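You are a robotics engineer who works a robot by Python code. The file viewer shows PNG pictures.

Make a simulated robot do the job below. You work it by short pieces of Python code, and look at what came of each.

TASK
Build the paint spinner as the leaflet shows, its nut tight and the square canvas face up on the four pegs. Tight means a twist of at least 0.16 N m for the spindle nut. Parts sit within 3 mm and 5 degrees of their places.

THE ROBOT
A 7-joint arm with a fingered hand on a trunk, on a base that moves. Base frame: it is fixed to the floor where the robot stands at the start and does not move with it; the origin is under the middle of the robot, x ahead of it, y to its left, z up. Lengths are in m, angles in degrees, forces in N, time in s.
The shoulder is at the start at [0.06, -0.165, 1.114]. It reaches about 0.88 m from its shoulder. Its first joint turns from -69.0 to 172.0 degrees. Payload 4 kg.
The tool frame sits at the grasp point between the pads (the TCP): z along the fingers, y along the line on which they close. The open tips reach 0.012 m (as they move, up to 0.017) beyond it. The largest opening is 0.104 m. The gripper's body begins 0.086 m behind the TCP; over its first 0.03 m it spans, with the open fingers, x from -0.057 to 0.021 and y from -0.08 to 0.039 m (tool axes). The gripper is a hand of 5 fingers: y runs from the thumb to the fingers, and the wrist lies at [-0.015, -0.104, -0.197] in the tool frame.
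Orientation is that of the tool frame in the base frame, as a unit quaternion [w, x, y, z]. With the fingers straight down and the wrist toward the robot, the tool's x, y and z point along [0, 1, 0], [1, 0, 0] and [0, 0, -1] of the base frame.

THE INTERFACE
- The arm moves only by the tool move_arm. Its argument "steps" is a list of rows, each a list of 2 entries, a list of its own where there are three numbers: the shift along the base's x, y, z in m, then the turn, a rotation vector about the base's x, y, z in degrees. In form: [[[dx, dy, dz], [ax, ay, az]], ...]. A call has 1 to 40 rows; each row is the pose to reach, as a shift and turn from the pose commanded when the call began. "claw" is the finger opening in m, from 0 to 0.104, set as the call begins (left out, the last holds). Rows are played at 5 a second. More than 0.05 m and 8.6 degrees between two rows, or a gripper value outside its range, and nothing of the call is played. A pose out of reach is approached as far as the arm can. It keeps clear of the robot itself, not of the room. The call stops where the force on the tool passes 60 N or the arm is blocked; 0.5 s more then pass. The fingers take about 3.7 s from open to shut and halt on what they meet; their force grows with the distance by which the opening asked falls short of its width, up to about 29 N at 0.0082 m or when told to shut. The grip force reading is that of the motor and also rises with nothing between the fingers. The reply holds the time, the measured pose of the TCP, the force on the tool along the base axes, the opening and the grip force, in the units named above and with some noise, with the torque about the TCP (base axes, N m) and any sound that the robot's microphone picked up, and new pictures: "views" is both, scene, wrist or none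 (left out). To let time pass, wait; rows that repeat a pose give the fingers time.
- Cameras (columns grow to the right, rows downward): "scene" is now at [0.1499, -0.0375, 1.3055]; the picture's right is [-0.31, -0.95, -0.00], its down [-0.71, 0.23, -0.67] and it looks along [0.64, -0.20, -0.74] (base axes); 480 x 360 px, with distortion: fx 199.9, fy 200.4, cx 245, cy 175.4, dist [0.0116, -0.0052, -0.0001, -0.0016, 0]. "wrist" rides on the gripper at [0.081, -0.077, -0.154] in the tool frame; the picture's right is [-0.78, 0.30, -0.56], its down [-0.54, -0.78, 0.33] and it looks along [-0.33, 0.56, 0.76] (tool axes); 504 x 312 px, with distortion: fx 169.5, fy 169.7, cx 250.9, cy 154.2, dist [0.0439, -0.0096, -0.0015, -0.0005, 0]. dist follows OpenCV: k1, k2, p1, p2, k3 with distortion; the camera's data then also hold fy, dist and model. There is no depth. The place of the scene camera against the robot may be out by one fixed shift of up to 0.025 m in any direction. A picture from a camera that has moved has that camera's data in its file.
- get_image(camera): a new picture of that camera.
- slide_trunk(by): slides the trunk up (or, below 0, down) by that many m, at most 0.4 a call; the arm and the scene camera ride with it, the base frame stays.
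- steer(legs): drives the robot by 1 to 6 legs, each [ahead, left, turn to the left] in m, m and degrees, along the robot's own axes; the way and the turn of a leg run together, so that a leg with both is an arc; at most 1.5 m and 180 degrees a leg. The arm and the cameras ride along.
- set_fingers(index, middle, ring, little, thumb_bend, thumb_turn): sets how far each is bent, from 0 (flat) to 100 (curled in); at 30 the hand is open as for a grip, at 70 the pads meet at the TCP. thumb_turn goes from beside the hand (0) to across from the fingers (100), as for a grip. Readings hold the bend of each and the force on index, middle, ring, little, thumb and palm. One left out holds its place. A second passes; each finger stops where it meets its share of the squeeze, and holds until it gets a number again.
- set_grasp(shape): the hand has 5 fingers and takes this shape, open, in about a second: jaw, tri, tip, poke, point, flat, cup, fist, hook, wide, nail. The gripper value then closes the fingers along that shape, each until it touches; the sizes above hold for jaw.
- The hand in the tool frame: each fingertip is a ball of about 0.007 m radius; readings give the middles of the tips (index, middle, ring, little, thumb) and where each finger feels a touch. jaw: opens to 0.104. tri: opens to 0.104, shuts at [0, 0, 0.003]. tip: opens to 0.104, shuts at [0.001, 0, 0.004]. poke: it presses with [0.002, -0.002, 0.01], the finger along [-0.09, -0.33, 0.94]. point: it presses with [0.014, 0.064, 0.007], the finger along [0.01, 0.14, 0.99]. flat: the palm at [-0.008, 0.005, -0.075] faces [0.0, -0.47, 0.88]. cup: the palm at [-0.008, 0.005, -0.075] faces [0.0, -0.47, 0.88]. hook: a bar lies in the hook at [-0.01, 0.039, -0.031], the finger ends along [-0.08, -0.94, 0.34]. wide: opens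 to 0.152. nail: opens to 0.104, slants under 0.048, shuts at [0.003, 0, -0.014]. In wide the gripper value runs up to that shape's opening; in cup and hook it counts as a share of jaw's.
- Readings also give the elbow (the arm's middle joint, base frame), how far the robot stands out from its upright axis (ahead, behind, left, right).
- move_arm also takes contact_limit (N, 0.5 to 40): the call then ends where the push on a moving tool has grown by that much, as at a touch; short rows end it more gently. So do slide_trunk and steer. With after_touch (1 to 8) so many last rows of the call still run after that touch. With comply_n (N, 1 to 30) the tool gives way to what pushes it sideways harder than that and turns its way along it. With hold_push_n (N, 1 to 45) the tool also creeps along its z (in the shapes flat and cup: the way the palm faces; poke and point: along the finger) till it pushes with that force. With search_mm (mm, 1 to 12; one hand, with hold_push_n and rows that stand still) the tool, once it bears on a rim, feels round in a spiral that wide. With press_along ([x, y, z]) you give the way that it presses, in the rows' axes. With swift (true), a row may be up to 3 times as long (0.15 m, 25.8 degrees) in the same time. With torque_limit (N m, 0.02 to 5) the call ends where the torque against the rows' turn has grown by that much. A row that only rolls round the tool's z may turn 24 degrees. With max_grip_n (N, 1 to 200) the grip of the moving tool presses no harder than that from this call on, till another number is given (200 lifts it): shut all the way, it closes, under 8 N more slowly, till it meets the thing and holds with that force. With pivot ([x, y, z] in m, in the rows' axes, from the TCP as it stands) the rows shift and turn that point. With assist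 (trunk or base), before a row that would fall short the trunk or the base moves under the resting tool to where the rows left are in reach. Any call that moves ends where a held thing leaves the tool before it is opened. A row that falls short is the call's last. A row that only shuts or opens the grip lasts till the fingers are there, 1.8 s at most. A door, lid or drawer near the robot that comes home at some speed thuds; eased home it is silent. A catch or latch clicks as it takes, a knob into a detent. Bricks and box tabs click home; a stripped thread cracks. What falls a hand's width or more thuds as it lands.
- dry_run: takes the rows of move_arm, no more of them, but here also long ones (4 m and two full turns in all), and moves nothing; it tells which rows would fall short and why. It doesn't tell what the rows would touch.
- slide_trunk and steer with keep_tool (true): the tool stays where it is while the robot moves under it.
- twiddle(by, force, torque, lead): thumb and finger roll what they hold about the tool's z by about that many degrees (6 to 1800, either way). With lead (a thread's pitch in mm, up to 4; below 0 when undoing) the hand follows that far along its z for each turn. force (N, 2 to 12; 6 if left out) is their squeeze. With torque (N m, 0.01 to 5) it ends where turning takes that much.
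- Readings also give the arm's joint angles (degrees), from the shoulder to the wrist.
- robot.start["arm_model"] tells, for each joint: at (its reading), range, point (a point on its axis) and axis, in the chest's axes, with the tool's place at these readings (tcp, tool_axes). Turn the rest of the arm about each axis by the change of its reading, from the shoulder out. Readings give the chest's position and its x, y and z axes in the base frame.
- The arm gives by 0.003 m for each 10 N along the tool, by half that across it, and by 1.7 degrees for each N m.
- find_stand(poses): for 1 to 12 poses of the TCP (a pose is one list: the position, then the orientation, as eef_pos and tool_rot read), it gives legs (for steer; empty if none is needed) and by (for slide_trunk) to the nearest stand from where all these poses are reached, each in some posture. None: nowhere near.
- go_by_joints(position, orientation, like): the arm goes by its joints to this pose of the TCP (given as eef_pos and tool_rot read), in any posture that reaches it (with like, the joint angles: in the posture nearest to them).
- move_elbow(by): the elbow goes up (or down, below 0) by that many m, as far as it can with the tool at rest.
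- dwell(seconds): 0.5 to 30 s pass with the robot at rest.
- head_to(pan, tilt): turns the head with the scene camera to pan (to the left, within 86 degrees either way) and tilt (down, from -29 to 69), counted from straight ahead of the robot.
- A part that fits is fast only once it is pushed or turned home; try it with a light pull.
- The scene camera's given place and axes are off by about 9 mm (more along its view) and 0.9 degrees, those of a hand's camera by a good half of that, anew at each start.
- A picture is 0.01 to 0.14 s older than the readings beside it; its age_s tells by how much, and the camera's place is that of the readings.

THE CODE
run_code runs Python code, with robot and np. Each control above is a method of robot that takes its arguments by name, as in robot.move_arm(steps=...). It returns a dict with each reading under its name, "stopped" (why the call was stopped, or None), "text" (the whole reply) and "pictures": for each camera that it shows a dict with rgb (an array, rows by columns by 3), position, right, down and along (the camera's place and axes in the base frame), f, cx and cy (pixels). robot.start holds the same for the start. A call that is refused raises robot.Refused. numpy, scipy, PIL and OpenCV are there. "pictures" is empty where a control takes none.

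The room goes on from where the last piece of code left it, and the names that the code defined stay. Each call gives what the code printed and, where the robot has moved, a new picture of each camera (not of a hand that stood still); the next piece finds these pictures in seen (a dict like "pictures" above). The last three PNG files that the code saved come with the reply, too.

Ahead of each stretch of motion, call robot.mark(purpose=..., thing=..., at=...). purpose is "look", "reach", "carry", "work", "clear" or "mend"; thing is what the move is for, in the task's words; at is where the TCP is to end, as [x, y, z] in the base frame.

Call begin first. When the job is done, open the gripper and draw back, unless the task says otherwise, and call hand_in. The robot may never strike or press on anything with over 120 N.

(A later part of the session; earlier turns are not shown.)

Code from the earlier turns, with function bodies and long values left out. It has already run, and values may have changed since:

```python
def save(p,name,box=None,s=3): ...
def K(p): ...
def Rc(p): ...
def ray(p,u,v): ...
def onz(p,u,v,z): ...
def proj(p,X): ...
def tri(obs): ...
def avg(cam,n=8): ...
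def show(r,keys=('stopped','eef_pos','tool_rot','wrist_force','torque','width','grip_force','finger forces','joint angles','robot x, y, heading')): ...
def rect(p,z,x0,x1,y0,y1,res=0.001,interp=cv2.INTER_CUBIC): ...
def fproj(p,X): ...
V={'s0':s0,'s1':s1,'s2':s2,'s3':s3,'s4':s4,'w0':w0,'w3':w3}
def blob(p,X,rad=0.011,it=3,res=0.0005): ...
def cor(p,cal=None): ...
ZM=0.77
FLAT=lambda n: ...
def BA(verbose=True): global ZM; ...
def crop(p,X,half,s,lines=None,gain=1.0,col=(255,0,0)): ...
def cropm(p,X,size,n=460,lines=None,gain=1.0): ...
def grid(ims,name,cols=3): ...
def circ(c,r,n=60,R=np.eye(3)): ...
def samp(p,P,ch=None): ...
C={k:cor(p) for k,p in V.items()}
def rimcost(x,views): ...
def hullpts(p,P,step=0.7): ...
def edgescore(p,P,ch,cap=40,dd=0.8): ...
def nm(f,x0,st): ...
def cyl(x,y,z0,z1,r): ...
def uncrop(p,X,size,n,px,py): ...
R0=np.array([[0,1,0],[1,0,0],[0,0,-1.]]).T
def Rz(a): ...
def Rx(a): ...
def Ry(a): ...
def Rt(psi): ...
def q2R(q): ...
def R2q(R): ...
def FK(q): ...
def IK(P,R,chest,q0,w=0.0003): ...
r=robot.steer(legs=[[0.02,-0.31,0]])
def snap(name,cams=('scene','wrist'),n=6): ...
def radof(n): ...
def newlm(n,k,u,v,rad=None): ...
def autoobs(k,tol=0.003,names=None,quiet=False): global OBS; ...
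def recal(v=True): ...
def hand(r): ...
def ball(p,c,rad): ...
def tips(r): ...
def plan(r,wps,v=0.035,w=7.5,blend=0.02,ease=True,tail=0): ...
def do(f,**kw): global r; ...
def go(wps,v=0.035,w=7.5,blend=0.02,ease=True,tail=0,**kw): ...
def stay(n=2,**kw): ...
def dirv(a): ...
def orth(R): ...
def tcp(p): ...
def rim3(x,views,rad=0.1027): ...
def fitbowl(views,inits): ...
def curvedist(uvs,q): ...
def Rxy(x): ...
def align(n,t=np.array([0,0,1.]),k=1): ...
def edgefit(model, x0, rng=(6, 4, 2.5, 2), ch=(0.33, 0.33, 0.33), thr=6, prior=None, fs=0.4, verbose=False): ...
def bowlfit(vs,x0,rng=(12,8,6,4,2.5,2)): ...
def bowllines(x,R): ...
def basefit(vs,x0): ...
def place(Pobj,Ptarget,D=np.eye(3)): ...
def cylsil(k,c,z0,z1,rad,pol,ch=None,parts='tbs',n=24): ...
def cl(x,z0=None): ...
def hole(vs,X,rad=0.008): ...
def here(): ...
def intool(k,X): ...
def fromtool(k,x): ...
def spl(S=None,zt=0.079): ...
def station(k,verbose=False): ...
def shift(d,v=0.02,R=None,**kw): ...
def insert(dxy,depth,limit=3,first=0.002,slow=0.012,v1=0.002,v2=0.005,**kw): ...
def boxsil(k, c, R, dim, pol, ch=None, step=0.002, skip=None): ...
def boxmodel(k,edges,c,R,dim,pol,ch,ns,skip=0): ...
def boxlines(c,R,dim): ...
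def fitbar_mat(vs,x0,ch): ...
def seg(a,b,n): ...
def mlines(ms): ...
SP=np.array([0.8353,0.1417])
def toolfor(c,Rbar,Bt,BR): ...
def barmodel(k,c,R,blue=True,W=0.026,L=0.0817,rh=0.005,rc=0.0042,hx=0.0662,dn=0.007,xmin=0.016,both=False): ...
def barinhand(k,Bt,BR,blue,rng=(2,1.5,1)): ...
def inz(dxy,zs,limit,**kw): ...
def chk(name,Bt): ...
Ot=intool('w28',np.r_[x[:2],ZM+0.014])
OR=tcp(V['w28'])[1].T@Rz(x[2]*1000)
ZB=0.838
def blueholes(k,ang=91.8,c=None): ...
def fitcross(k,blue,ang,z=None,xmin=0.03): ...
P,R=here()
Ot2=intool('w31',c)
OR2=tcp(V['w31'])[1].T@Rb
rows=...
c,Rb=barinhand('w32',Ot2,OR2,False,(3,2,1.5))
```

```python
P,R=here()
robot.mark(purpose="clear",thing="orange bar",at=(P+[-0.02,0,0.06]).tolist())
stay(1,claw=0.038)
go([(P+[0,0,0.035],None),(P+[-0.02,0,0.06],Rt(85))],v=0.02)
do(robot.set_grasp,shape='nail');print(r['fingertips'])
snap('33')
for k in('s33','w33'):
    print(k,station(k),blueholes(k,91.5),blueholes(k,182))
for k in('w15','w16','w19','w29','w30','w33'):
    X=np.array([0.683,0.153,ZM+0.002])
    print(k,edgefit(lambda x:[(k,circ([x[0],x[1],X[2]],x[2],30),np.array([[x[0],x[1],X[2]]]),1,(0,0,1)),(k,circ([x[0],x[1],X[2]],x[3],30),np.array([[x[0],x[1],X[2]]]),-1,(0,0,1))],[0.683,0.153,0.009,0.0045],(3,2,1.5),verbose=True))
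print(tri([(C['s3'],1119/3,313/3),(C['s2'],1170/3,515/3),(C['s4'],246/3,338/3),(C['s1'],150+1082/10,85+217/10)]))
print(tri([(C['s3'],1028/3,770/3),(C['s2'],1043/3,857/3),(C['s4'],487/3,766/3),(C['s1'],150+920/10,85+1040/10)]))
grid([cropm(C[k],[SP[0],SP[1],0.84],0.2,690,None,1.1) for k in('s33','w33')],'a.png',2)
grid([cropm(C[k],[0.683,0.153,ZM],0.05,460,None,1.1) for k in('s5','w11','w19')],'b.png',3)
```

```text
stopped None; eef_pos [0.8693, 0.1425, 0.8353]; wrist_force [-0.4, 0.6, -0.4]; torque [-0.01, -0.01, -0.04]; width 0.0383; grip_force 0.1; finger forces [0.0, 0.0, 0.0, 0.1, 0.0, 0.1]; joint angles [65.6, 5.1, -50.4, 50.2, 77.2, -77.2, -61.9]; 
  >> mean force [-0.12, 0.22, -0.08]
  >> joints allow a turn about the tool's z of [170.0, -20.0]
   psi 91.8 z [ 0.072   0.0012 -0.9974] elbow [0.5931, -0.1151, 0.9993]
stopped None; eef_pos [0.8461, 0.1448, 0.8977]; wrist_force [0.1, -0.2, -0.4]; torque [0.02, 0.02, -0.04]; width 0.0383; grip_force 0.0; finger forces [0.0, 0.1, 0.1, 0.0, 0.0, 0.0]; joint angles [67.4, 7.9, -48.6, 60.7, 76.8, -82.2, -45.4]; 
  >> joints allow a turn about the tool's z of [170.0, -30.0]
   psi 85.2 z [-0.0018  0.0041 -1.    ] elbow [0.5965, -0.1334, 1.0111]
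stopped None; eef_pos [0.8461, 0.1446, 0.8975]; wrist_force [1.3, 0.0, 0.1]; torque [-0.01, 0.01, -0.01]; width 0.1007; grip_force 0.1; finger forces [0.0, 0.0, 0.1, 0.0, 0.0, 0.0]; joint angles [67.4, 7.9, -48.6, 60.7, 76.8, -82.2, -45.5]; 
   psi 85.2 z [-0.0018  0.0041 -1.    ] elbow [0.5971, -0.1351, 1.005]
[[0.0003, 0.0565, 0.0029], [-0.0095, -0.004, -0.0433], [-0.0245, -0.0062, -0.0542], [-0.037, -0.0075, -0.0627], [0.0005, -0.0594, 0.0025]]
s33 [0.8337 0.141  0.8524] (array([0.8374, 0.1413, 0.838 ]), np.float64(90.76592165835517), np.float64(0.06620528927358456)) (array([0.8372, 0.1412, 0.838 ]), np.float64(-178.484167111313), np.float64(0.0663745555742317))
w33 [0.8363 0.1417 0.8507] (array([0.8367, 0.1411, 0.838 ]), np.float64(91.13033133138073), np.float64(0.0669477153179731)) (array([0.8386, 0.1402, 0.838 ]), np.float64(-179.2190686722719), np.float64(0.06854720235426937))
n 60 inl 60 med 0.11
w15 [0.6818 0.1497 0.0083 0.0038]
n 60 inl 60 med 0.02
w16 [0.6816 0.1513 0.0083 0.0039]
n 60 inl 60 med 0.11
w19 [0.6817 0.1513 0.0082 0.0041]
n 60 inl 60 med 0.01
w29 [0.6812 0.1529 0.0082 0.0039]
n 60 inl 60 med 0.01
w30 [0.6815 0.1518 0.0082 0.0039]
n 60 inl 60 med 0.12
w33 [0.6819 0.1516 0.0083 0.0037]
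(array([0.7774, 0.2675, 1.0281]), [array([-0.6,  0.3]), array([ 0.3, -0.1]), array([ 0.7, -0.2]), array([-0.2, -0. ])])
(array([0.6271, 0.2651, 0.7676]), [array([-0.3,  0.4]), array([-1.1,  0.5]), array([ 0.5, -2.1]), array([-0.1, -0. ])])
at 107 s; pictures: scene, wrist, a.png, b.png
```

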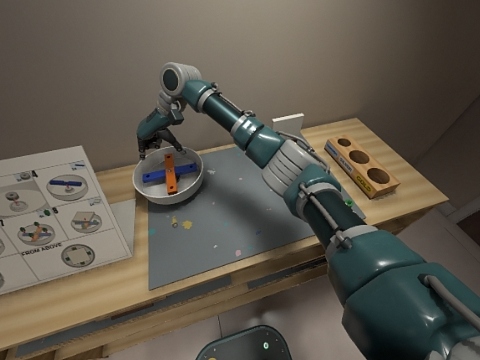

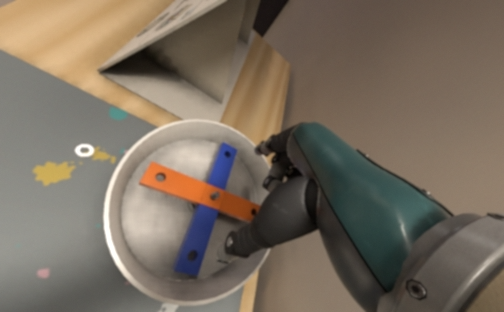

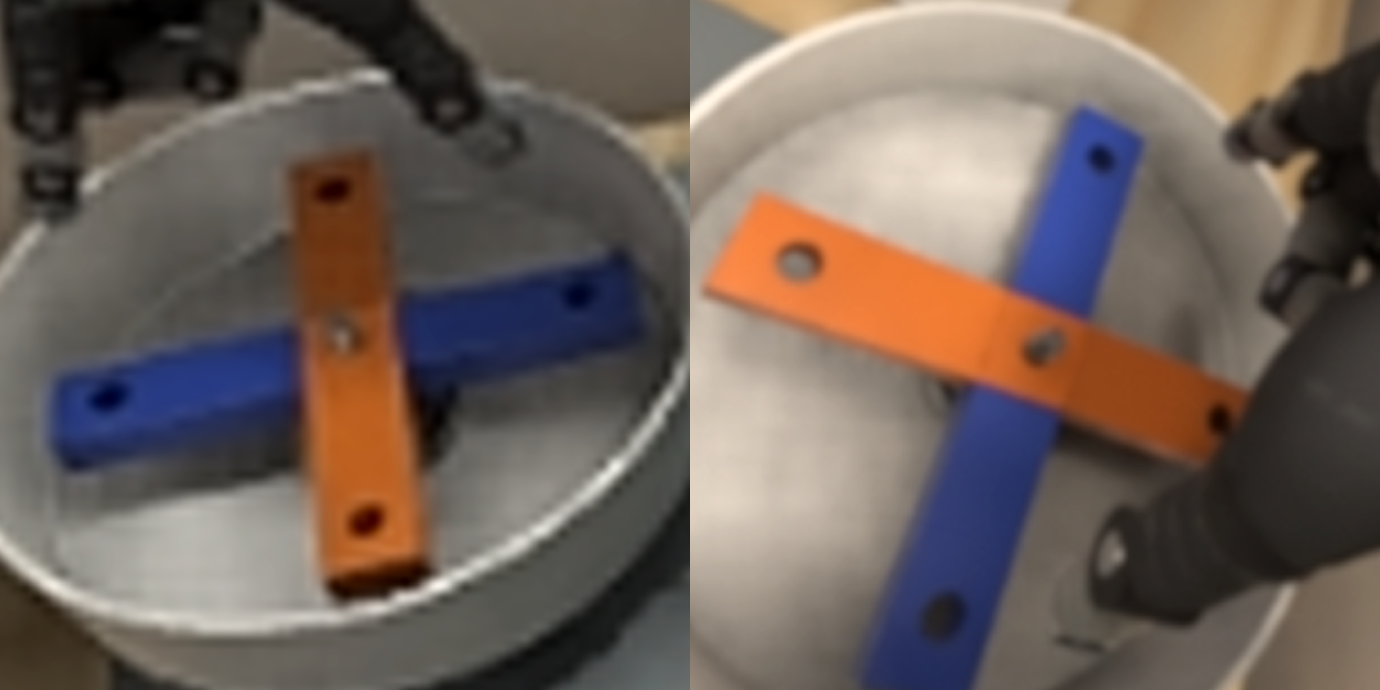

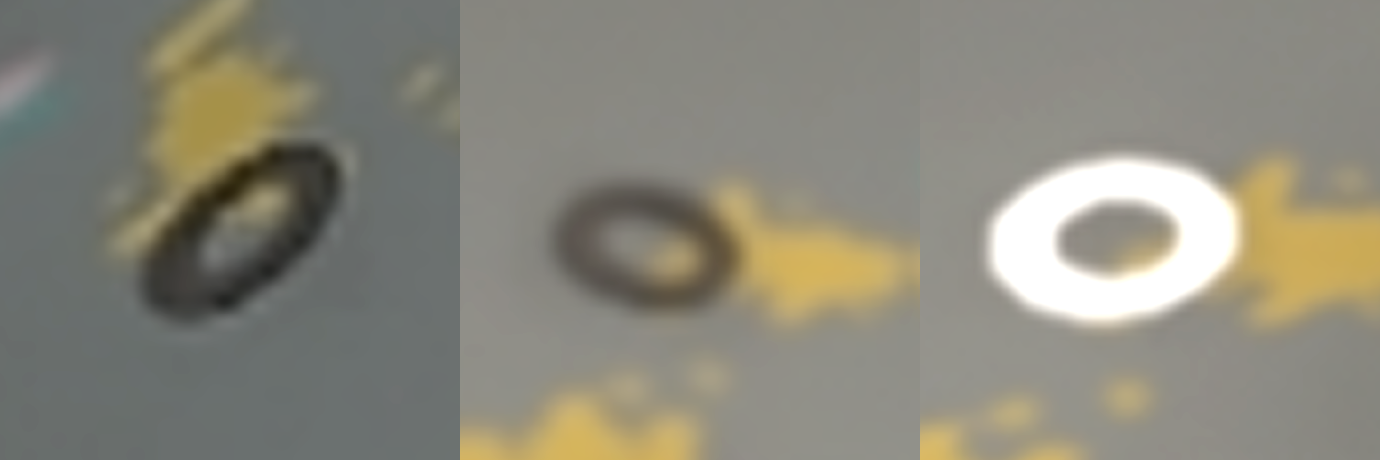

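```python
WS=np.array([0.6816,0.1516,ZM])
robot.mark(purpose="reach",thing="washer",at=[WS[0],WS[1],ZM])
wp=[([0.70,0.150,0.893],Rt(8)),([WS[0]-0.004,WS[1]-0.002,0.872],Rt(-3))]
print(robot.dry_run(steps=plan(r,wp+[(WS-[0,0,0.008],None)]))['text'])
go(wp,claw=0.026,tail=2);print(r['fingertips'],r['bend'])
snap('34')
P,R=tcp(V['w34'])
grid([cropm(C[k],P+[0,0,0.02],0.22,690,[ball(C[k],t,0.0065) for t in tips(r)],1.4) for k in('s34','w34')],'a.png',2)
```

```text
every row is in reach
fingertips at the last pose, as now bent (base frame): [[0.74, 0.149, 0.761], [0.68, 0.143, 0.808], [0.676, 0.127, 0.82], [0.674, 0.115, 0.827], [0.625, 0.155, 0.763]]
stopped None; eef_pos [0.68, 0.1491, 0.8707]; wrist_force [1.0, -0.3, 0.1]; torque [0.0, 0.02, 0.04]; width 0.0267; grip_force 0.1; finger forces [0.0, 0.0, 0.0, 0.0, 0.0, 0.0]; joint angles [56.3, 11.8, -68.6, 115.4, 23.6, -112.0, 78.0]; 
  >> mean force [-0.24, -0.08, 0.04]
  >> joints allow a turn about the tool's z of [80.0, -250.0]
   psi -3.3 z [-0.0071 -0.0012 -1.    ] elbow [0.5636, -0.1544, 0.9453]
[[0.0019, 0.021, -0.0137], [-0.0087, -0.0028, -0.0473], [-0.0245, -0.0062, -0.0542], [-0.0365, -0.0087, -0.0613], [0.0024, -0.0212, -0.0153]] [71.0, 93.0, 95.0, 96.0, 50.0, 100.0]
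at 111 s; pictures: scene, wrist, a.png
```

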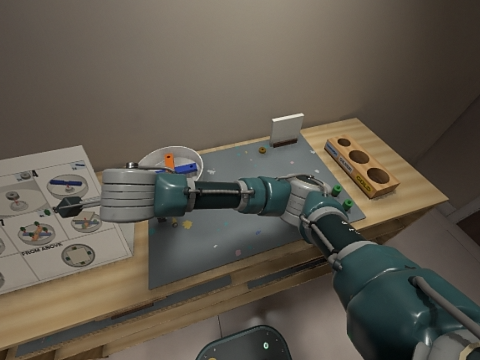

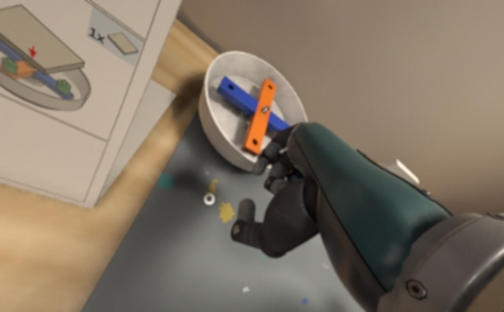

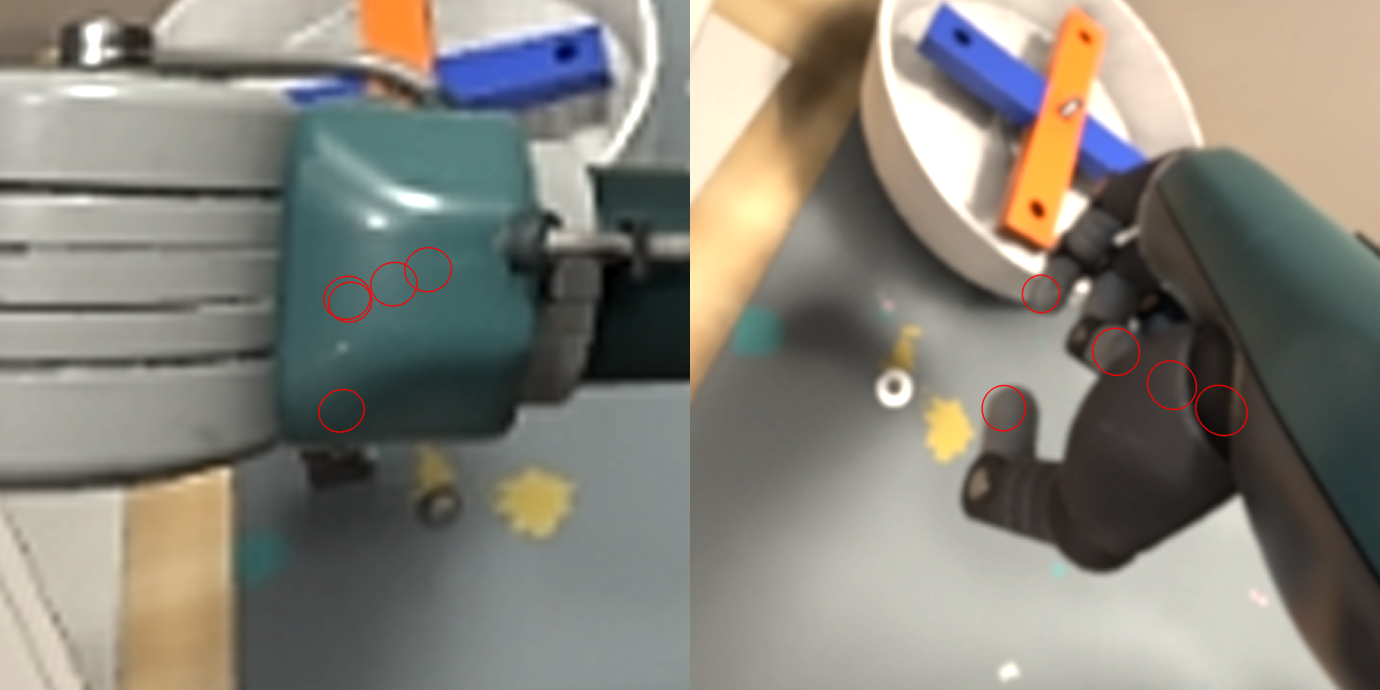

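```python
def toolplane(k,uv,x=0.004):
    P,R=tcp(V[k]);o=R.T@(C[k]['position']-P);d=R.T@ray(C[k],*uv);return o+d*(x-o[0])/d[0]
for q in [(1030,295),(1050,262),(1062,235),(1090,190),(1130,168),(1190,150),(1000,388),(985,400),(980,445),(963,490)]:
    print(q,toolplane('w34',uncrop(C['w34'],P+[0,0,0.02],0.22,690,*q)))
X=np.array([0.683,0.153,ZM+0.0016]);k='w34'
def washer(k,X,pol=1): return edgefit(lambda x:[(k,circ([x[0],x[1],X[2]],x[2],30),np.array([[x[0],x[1],X[2]]]),pol,(0,0,1)),(k,circ([x[0],x[1],X[2]],x[3],30),np.array([[x[0],x[1],X[2]]]),-pol,(0,0,1))],[X[0],X[1],0.008,0.0042],(3,2,1.5),verbose=True)
print(washer(k,X),P,station('w34'))
save(V['w34'],'a.png',(200,100,340,270),7)
```

```text
(1030, 295) [ 0.004   0.0189 -0.0129]
(1050, 262) [ 0.004   0.0308 -0.0191]
(1062, 235) [ 0.004   0.0422 -0.0213]
(1090, 190) [ 0.004   0.0591 -0.0307]
(1130, 168) [ 0.004   0.0573 -0.0515]
(1190, 150) [ 0.004   0.0479 -0.0776]
(1000, 388) [ 0.004  -0.0159 -0.0143]
(985, 400) [ 0.004  -0.019  -0.0072]
(980, 445) [ 0.004  -0.0335 -0.0141]
(963, 490) [ 0.004  -0.0459 -0.0132]
n 60 inl 60 med 0.02
[0.6802 0.1521 0.0085 0.0035] [0.6801 0.1499 0.87  ] [0.832  0.1421 0.8525]
at 111 s; pictures: a.png
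```

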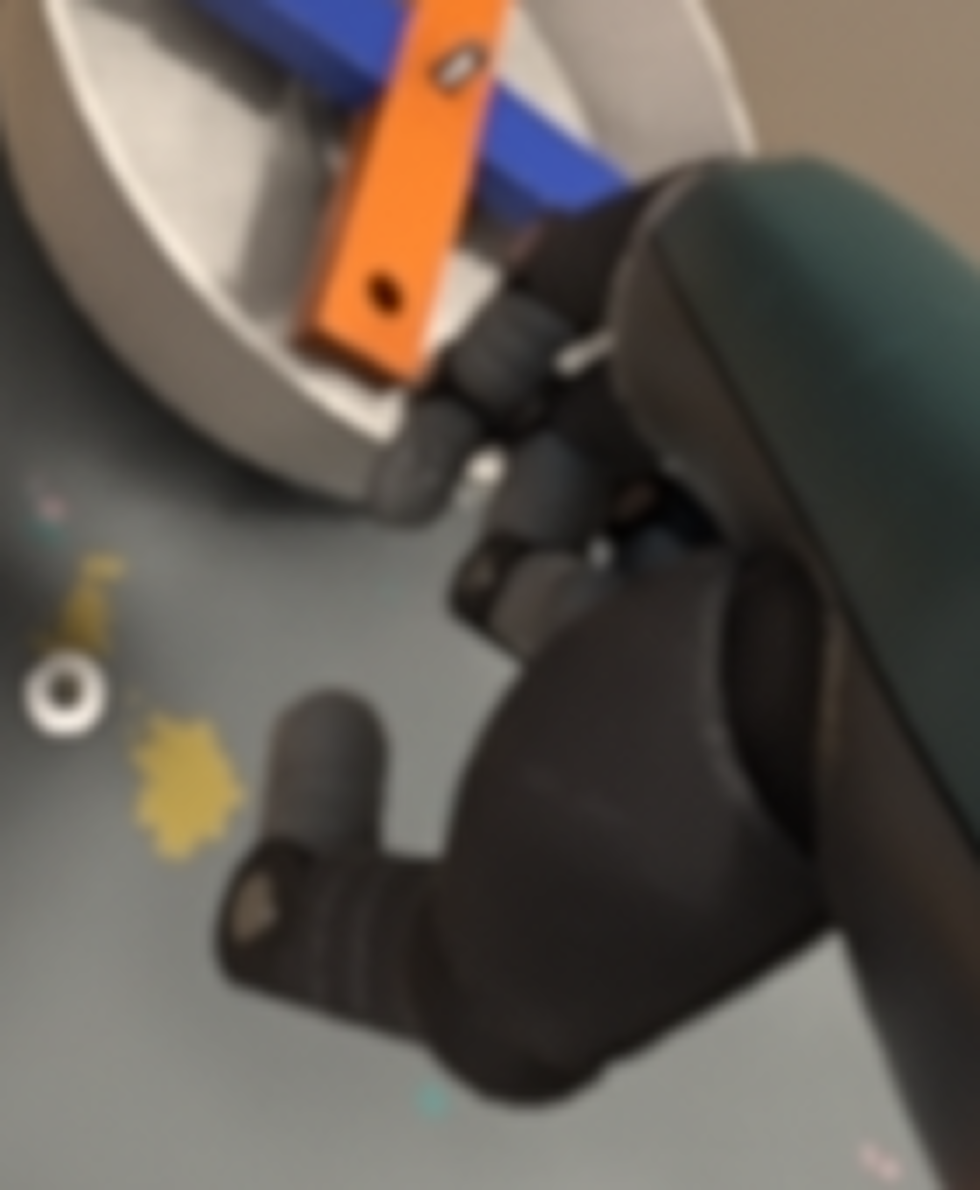

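```python
RW=Rz(7)@Ry(-2)@R0
mid=np.array([0.0023,0,-0.008])
def tcp_for(Xw,R,m): return np.array(Xw)-R@m
GW=tcp_for([WS[0]-0.002,WS[1],ZM],RW,mid);print(GW,RW[:,2])
go([(GW+[-0.016,0,0.075],RW),(GW+[-0.016,0,0.05],None)],v=0.02)
go([(GW+[-0.010,0,0.025],RW),(GW+[-0.003,0,0.011],None)],v=0.005,ease=False,contact_limit=3,tail=1)
snap('35')
P,R=tcp(V['w35']);print(P+R@mid)
xw=washer('w35',np.array([WS[0],WS[1],ZM+0.0016]),0);print(xw,intool('w35',np.r_[xw[:2],ZM+0.0016]))
grid([cropm(C[k],P+[0,0,0.02],0.16,690,[circ([xw[0],xw[1],ZM+0.0016],0.008)],1.6) for k in('s35','w35')],'a.png',2)
```

```text
[0.6802 0.1494 0.7658] [ 0.0346  0.0043 -0.9994]
stopped None; eef_pos [0.6647, 0.1491, 0.8145]; wrist_force [0.5, 0.1, 0.3]; torque [0.03, 0.02, 0.0]; width 0.0267; grip_force 0.0; finger forces [0.1, 0.1, 0.0, 0.0, 0.1, 0.0]; joint angles [51.2, 17.5, -74.9, 118.3, 17.7, -99.4, 73.3]; 
  >> joints allow a turn about the tool's z of [20.0, -250.0]
   psi 7.2 z [ 0.0354  0.0008 -0.9994] elbow [0.5365, -0.185, 0.9233]
stopped None; eef_pos [0.6772, 0.1496, 0.7775]; wrist_force [-0.8, 0.1, -0.8]; torque [0.01, 0.0, -0.01]; width 0.0267; grip_force 0.0; finger forces [0.1, 0.0, 0.0, 0.0, 0.1, 0.1]; joint angles [49.0, 18.7, -77.3, 113.7, 14.8, -92.5, 73.9]; 
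  >> joints allow a turn about the tool's z of [30.0, -240.0]
   psi 7.2 z [ 0.036   0.0136 -0.9993] elbow [0.5284, -0.1919, 0.9162]
[0.6755 0.1518 0.7859]
n 2 inl 2 med 0.0
[0.6801 0.1519 0.0096 0.0044] [0.0018 0.0042 0.0027]
at 115 s; pictures: scene, wrist, a.png
```

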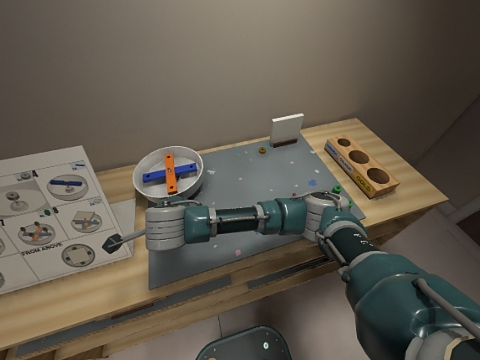

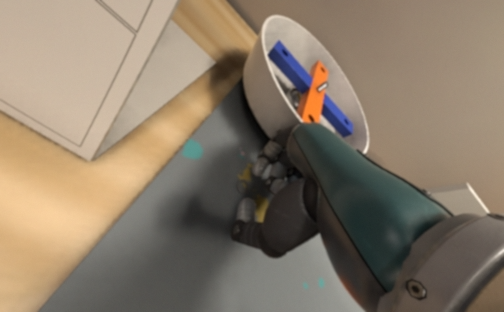

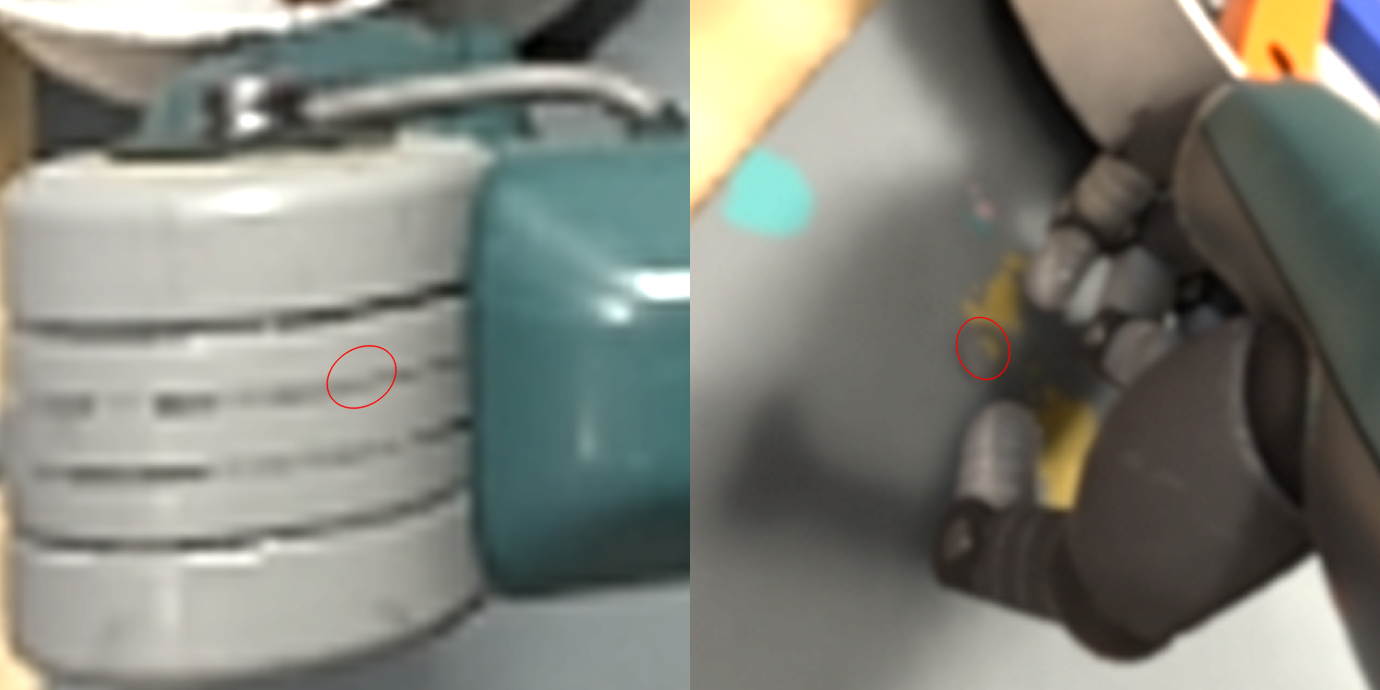

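```python
def enh(im):
    im=im.astype(float);lo,hi=np.percentile(im,[1,99]);return np.clip((im-lo)/(hi-lo)*255,0,255).astype(np.uint8)
a=enh(cropm(C['w35'],[0.680,0.152,ZM+0.0016],0.05,600))
do(robot.move_arm,steps=[[[0.0015,0,-0.003],[0,0,0]],[[0.003,0,-0.006],[0,0,0]],[[0.003,0,-0.009],[0,0,0]]],contact_limit=3)
stay(8,hold_push_n=3);print(r['fingertips'])
snap('36',n=12)
P,R=tcp(V['w36']);print(P,P+R@mid)
grid([a,enh(cropm(C['w36'],[0.680,0.152,ZM+0.0016],0.06,600))],'a.png',2)
```

```text
stopped None; eef_pos [0.6798, 0.1499, 0.7705]; wrist_force [0.1, 0.4, 0.6]; torque [0.0, 0.02, 0.0]; width 0.0267; grip_force 0.1; finger forces [0.1, 0.1, 0.0, 0.0, 0.0, 0.1]; joint angles [48.5, 18.7, -77.5, 112.5, 14.2, -91.1, 73.7]; 
  >> joints allow a turn about the tool's z of [90.0, -240.0]
   psi 7.2 z [ 0.0362  0.0108 -0.9993] elbow [0.5282, -0.1965, 0.9111]
stopped None; eef_pos [0.6792, 0.1503, 0.7627]; wrist_force [-1.5, -1.3, 5.3]; torque [-0.01, 0.06, 0.02]; width 0.0269; grip_force 0.0; finger forces [0.8, 0.0, 0.0, 0.0, 4.5, 0.1]; joint angles [47.8, 18.7, -78.0, 111.7, 13.4, -90.1, 73.8]; 
  >> mean force [-0.08, -0.18, 0.73]
  >> touch [[0.0065, 0.0177, -0.0058], None, None, None, [-0.0005, -0.0227, -0.0082]]
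  >> joints allow a turn about the tool's z of [40.0, -240.0]
   psi 7.2 z [ 0.0362  0.0108 -0.9993] elbow [0.5229, -0.1935, 0.9114]
[[0.0019, 0.021, -0.0137], [-0.0087, -0.0028, -0.0473], [-0.0245, -0.0062, -0.0542], [-0.0365, -0.0087, -0.0613], [0.0027, -0.0215, -0.016]]
[0.6794 0.1507 0.7626] [0.6789 0.1529 0.7706]
at 118 s; pictures: scene, wrist, a.png
```

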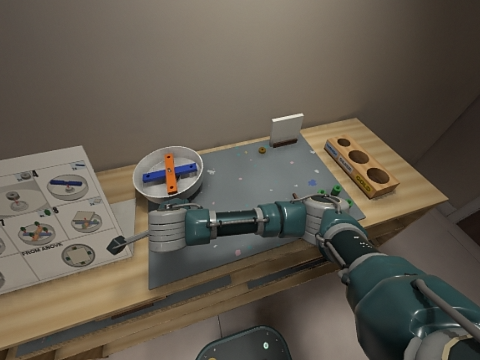

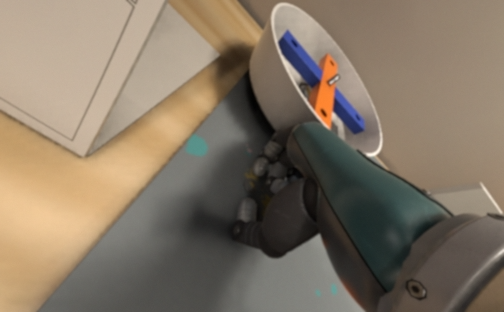

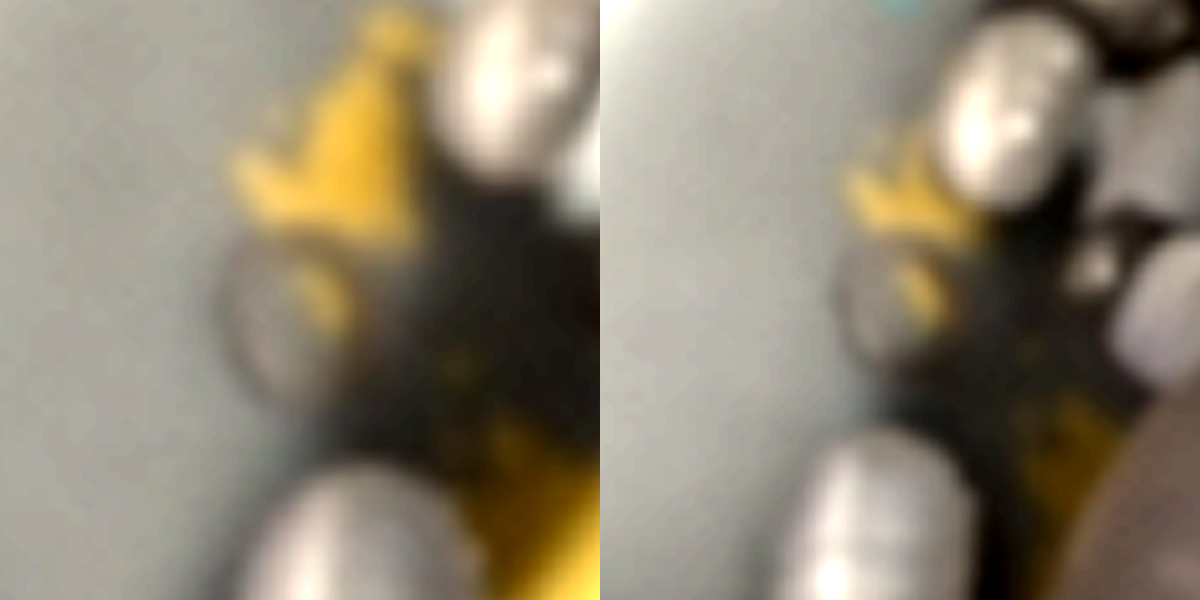

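```python
stay(8,claw=0.0,max_grip_n=5,hold_push_n=3);print(r['fingertips'])
snap('37',n=12)
grid([enh(cropm(C['w37'],[0.680,0.152,ZM+0.0016],0.06,600))],'a.png',1)
```

```text
stopped None; eef_pos [0.6787, 0.1503, 0.7617]; wrist_force [-1.2, -0.4, 2.3]; torque [0.01, -0.02, 0.01]; width 0.0083; grip_force 5.1; finger forces [8.5, 0.1, 0.0, 0.0, 8.5, 0.1]; joint angles [47.8, 18.8, -77.9, 111.8, 13.5, -90.1, 73.8]; 
  >> mean force [-1.06, -0.13, 2.87]
  >> touch [[0.0021, 0.0055, -0.0068], None, None, None, [0.0014, -0.0097, -0.0063]]
  >> joints allow a turn about the tool's z of [40.0, -240.0]
   psi 7.2 z [ 0.0347  0.0121 -0.9993] elbow [0.5218, -0.1926, 0.9073]
[[0.0043, 0.0105, -0.0131], [-0.0086, -0.0031, -0.0561], [-0.0246, -0.0045, -0.0641], [-0.0372, -0.0063, -0.0689], [0.0033, -0.0146, -0.0154]]
at 120 s; pictures: scene, wrist, a.png
```

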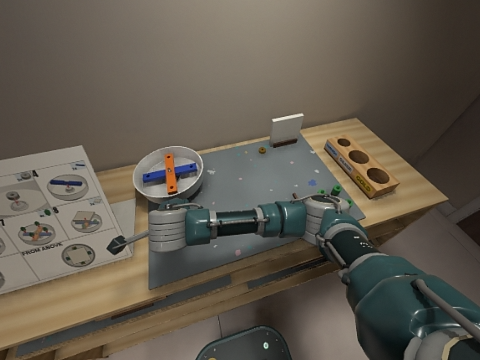

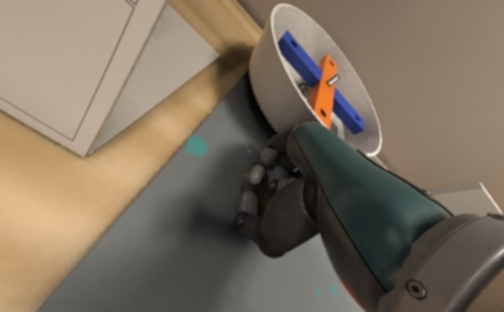

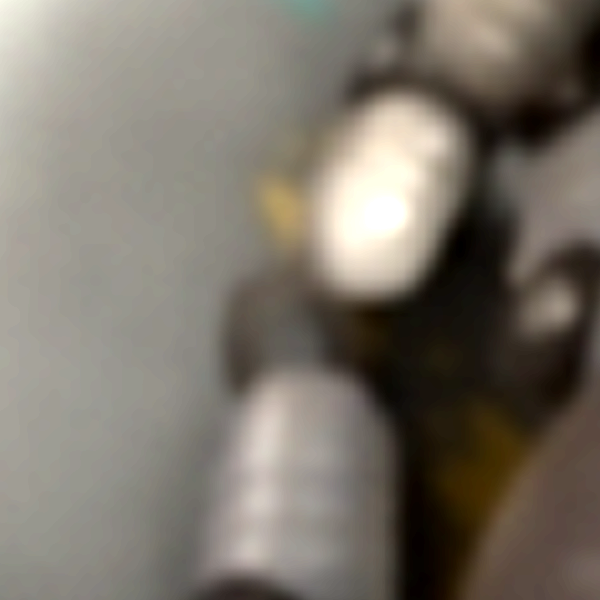

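```python
Wt=np.array([0.0018,-0.0021,-0.0066])
RW2=Rz(55)@Ry(-2)@R0
DZ=0.003   # pictures read about 3 mm higher than touch
Pf=tcp_for([SP[0],SP[1],ZB-DZ+0.001],RW2,Wt)
robot.mark(purpose="carry",thing="washer",at=Pf.tolist())
do(robot.move_arm,steps=[[[0,0,0.004],[0,0,0]],[[-0.001,0,0.012],[0,0,0]],[[-0.004,0,0.020],[0,0,0]],[[-0.007,0,0.028],[0,0,0]]])
snap('38',n=12)
P,R=tcp(V['w38'])
grid([enh(cropm(C['w38'],P+R@Wt,0.06,600))],'a.png',1)
```

```text
stopped None; eef_pos [0.6723, 0.1498, 0.7906]; wrist_force [1.0, 0.7, -0.2]; torque [-0.01, -0.03, 0.03]; width 0.0079; grip_force 4.7; finger forces [5.7, 0.1, 0.1, 0.1, 5.8, 0.1]; joint angles [49.1, 18.3, -76.0, 115.4, 15.4, -94.7, 73.2]; 
  >> touch [[0.0009, 0.0053, -0.0065], None, None, None, [-0.0001, -0.0092, -0.0074]]
  >> joints allow a turn about the tool's z of [30.0, -240.0]
   psi 7.0 z [ 0.0375  0.0122 -0.9992] elbow [0.5282, -0.1917, 0.9154]
at 122 s; pictures: scene, wrist, a.png
```

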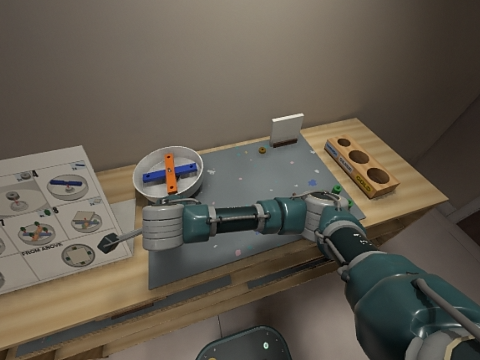

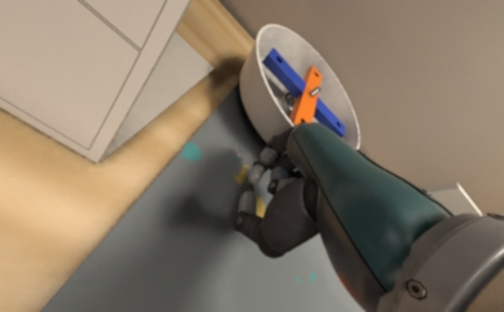

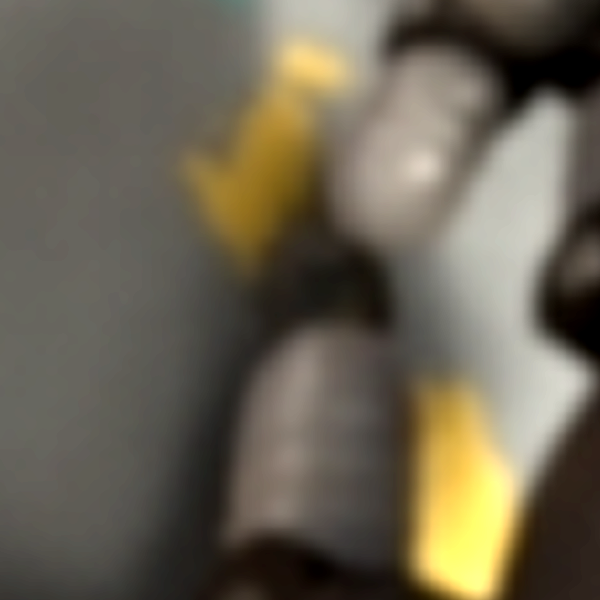

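```python
Wt=np.array([0.0008,-0.002,-0.0068])
Pf=tcp_for([SP[0]+0.0005,SP[1],ZB-DZ+0.001],RW2,Wt)
P,R=hand(r)
wp=[(P+[-0.008,0,0.025],None),([P[0]-0.006,P[1]-0.002,0.875],None),(Pf+[-0.02,0,0.05],RW2),(Pf+[0,0,0.038],RW2)]
go(wp,v=0.022,w=6)
shift([0,0,-0.012],v=0.005,tail=1)
snap('39',n=12)
P,R=tcp(V['w39']);W=P+R@Wt;print(W,station('w39'),blueholes('w39',91),blueholes('s39',91))
grid([enh(cropm(C[k],W-[0,0,0.01],0.08,690)) for k in('s39','w39')],'a.png',2)
```

```text
stopped None; eef_pos [0.8376, 0.1434, 0.8663]; wrist_force [0.1, 0.6, 0.4]; torque [0.0, 0.01, 0.01]; width 0.0082; grip_force 4.8; finger forces [5.7, 0.0, 0.0, 0.0, 5.8, 0.0]; joint angles [65.6, 18.4, -63.0, 80.2, 64.8, -64.3, -2.5]; 
  >> touch [[0.0005, 0.0061, -0.0071], None, None, None, [0.0006, -0.009, -0.0071]]
  >> joints allow a turn about the tool's z of [150.0, -70.0]
   psi 55.1 z [ 0.016   0.0243 -0.9996] elbow [0.5797, -0.1938, 1.0007]
stopped None; eef_pos [0.8395, 0.1423, 0.8552]; wrist_force [0.2, 1.1, -0.6]; torque [0.01, 0.02, -0.02]; width 0.0082; grip_force 5.0; finger forces [5.9, 0.0, 0.1, 0.0, 5.8, 0.0]; joint angles [64.5, 18.3, -63.4, 79.5, 64.1, -63.2, -2.9]; 
  >> touch [[0.0009, 0.0062, -0.0071], None, None, None, [0.0013, -0.0092, -0.0073]]
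  >> joints allow a turn about the tool's z of [150.0, -70.0]
   psi 54.8 z [ 0.0161  0.0243 -0.9996] elbow [0.5797, -0.1911, 0.9942]
[0.8362 0.1411 0.8606] [0.835 0.14  0.851] (array([0.8362, 0.1389, 0.838 ]), np.float64(91.0897152351021), np.float64(0.0672834586419744)) (array([0.8374, 0.1412, 0.838 ]), np.float64(90.75977635704193), np.float64(0.06594811000197272))
at 126 s; pictures: scene, wrist, a.png
```

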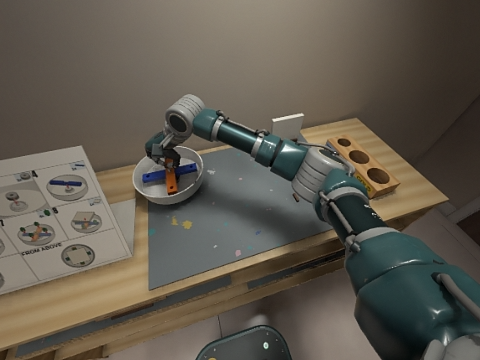

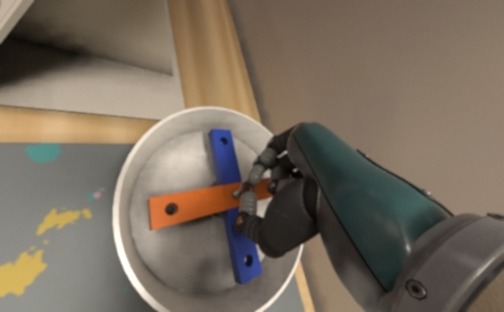

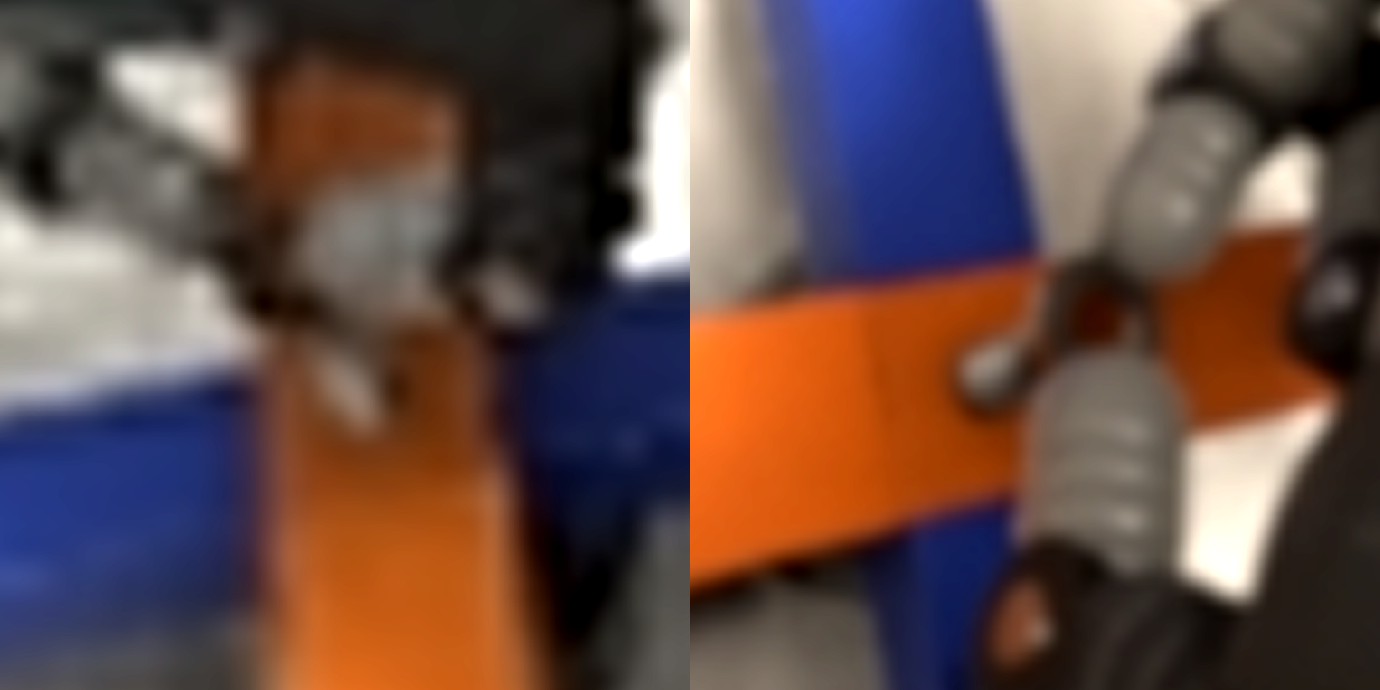

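```python
print([tcp(V[k])[0] for k in ('w36','w37')])
zt=np.mean([intool(k,np.array([0.678,0.152,ZM+0.0016]))[2] for k in('w36','w37')]);print(zt)
k='w39';P,R=tcp(V[k])
uv=uncrop(C[k],W-[0,0,0.01],0.08,690,1098,319)
def toolz(k,uv,z):
    P,R=tcp(V[k]);o=R.T@(C[k]['position']-P);d=R.T@ray(C[k],*uv);return o+d*(z-o[2])/d[2]
Wp=toolz(k,uv,zt);Wv=P+R@Wp;print(Wp,Wv)
uvs=uncrop(C[k],W-[0,0,0.01],0.08,690,986,376);S=onz(C[k],*uvs,0.8395);print(S)
print(fitcross(k,True,91))
grid([cropm(C[k],W-[0,0,0.01],0.05,690,[circ(Wv,0.008),circ(Wv,0.0042),circ(S,0.0042),circ(S+[0,0,0.014],0.004)],1.6) for k in('s39','w39')],'a.png',2)
```

```text
[array([0.6794, 0.1507, 0.7626]), array([0.6796, 0.1491, 0.7631])]
-0.012529815954638554
[ 0.0023 -0.0028 -0.0125] [0.8344 0.1412 0.8663]
[0.8357 0.1396 0.8395]
n 167 inl 140 med 0.24
[0.834  0.1387 0.8408 0.0912]
at 126 s; pictures: a.png
```

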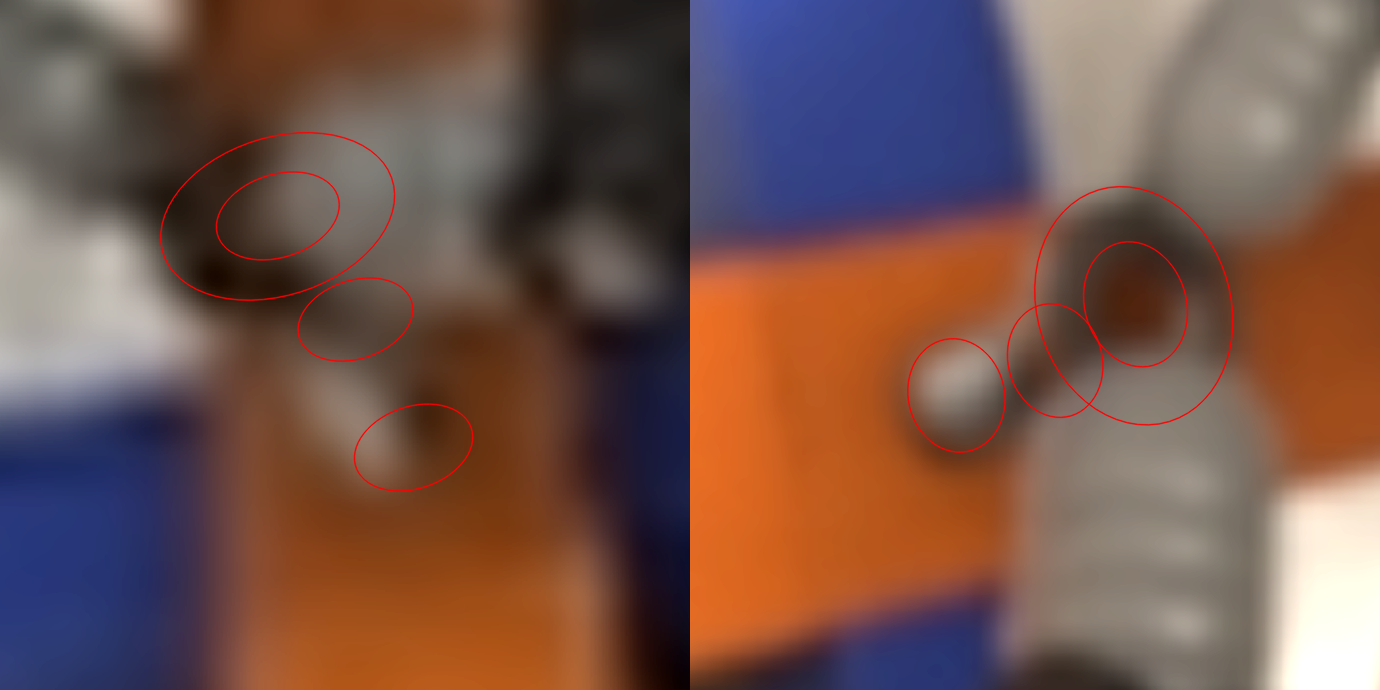

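```python
Wp=Wp+tcp(V['w39'])[1].T@np.array([0.0005,-0.0001,0])
do(robot.move_arm,steps=[[[0.0004,-0.0014,-z],[0,0,0]] for z in (0.003,0.006,0.008,0.008)])
rel=chk('40',Wp);print(blueholes('w40',91,np.r_[SP,0.8395]))
Wv=fromtool('w40',Wp)
grid([cropm(C[k],Wv-[0,0,0.01],0.05,690,[circ(Wv,0.008)],1.6) for k in('s40','w40')],'a.png',2)
```

```text
stopped None; eef_pos [0.8391, 0.1423, 0.8467]; wrist_force [-1.0, 0.0, -0.3]; torque [0.01, -0.02, -0.01]; width 0.0082; grip_force 5.1; finger forces [5.8, 0.1, 0.0, 0.1, 5.8, 0.1]; joint angles [63.8, 18.5, -63.5, 79.4, 63.9, -62.5, -3.4]; 
  >> touch [[0.0012, 0.0059, -0.0068], None, None, None, [0.001, -0.0089, -0.007]]
  >> joints allow a turn about the tool's z of [150.0, -70.0]
   psi 54.8 z [ 0.0186  0.0256 -0.9995] elbow [0.5752, -0.1917, 0.9898]
obj [0.8359 0.1393 0.8591] bowl [0.8357 0.1402 0.8507] rel [ 0.0001 -0.0009  0.0084]
(array([0.8358, 0.1392, 0.8395]), np.float64(91.02237907232384), np.float64(0.06651653619964726))
at 127 s; pictures: scene, wrist, a.png
```

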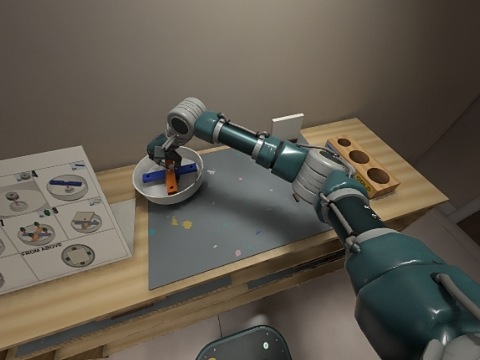

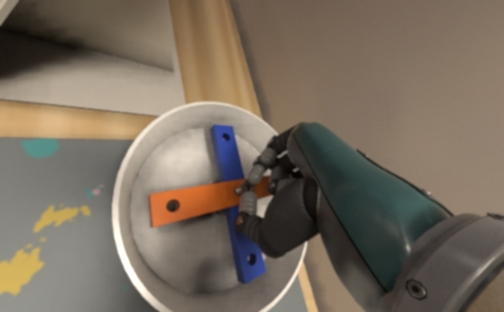

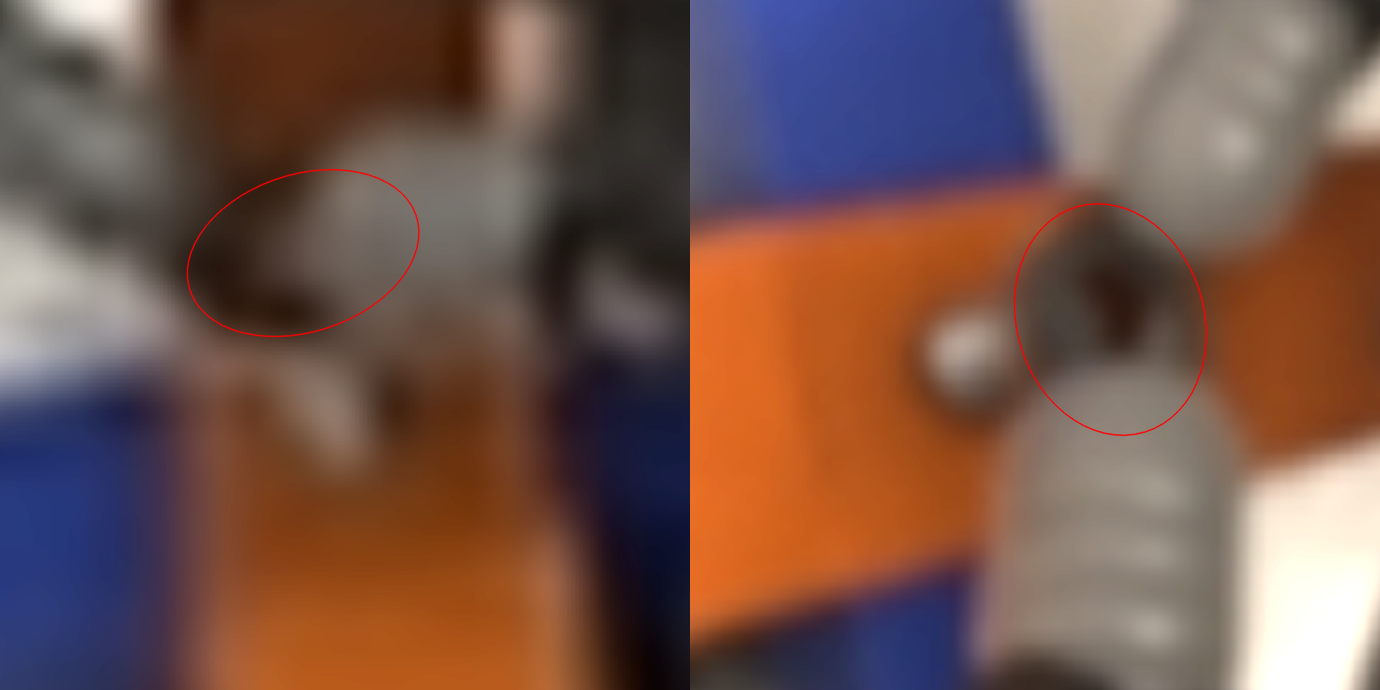

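```python
inz([0,0.0003],np.r_[np.arange(0.001,0.008,0.001),np.arange(0.008,0.0201,0.0015)],2.5)
rel=chk('41',Wp);print(blueholes('w41',91,np.r_[SP,0.8395]))
Wv=fromtool('w41',Wp)
grid([cropm(C[k],Wv,0.05,690,[circ(Wv,0.008)],1.6) for k in('s41','w41')],'a.png',2)
```

```text
stopped stopped in row 16: the force on the tool changed by as much as was asked; the commanded pose now lies on the row's line, as far along as the tool got; eef_pos [0.8386, 0.1425, 0.8295]; wrist_force [-0.4, 0.3, 1.0]; torque [0.02, 0.03, -0.03]; width 0.0088; grip_force 5.1; finger forces [7.2, 0.0, 0.0, 0.0, 6.7, 0.0]; joint angles [62.3, 18.1, -63.9, 78.2, 63.0, -60.8, -4.3]; 
  >> touch [[0.0023, 0.0061, -0.0066], None, None, None, [0.0019, -0.0102, -0.0077]]
  >> joints allow a turn about the tool's z of [150.0, -70.0]
  >> stopped in row 16 the force on the tool changed by as much as was asked; the commanded pose now lies on the row's line, as far along as the tool got
   psi 54.8 z [ 0.0186  0.0256 -0.9995] elbow [0.5735, -0.1919, 0.9793]
obj [0.8344 0.1411 0.8408] bowl [0.8342 0.1407 0.8504] rel [ 0.0002  0.0004 -0.0097]
(array([0.8381, 0.1453, 0.8395]), np.float64(94.937537306112), np.float64(0.0618470544428794))
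at 131 s; pictures: scene, wrist, a.png
```

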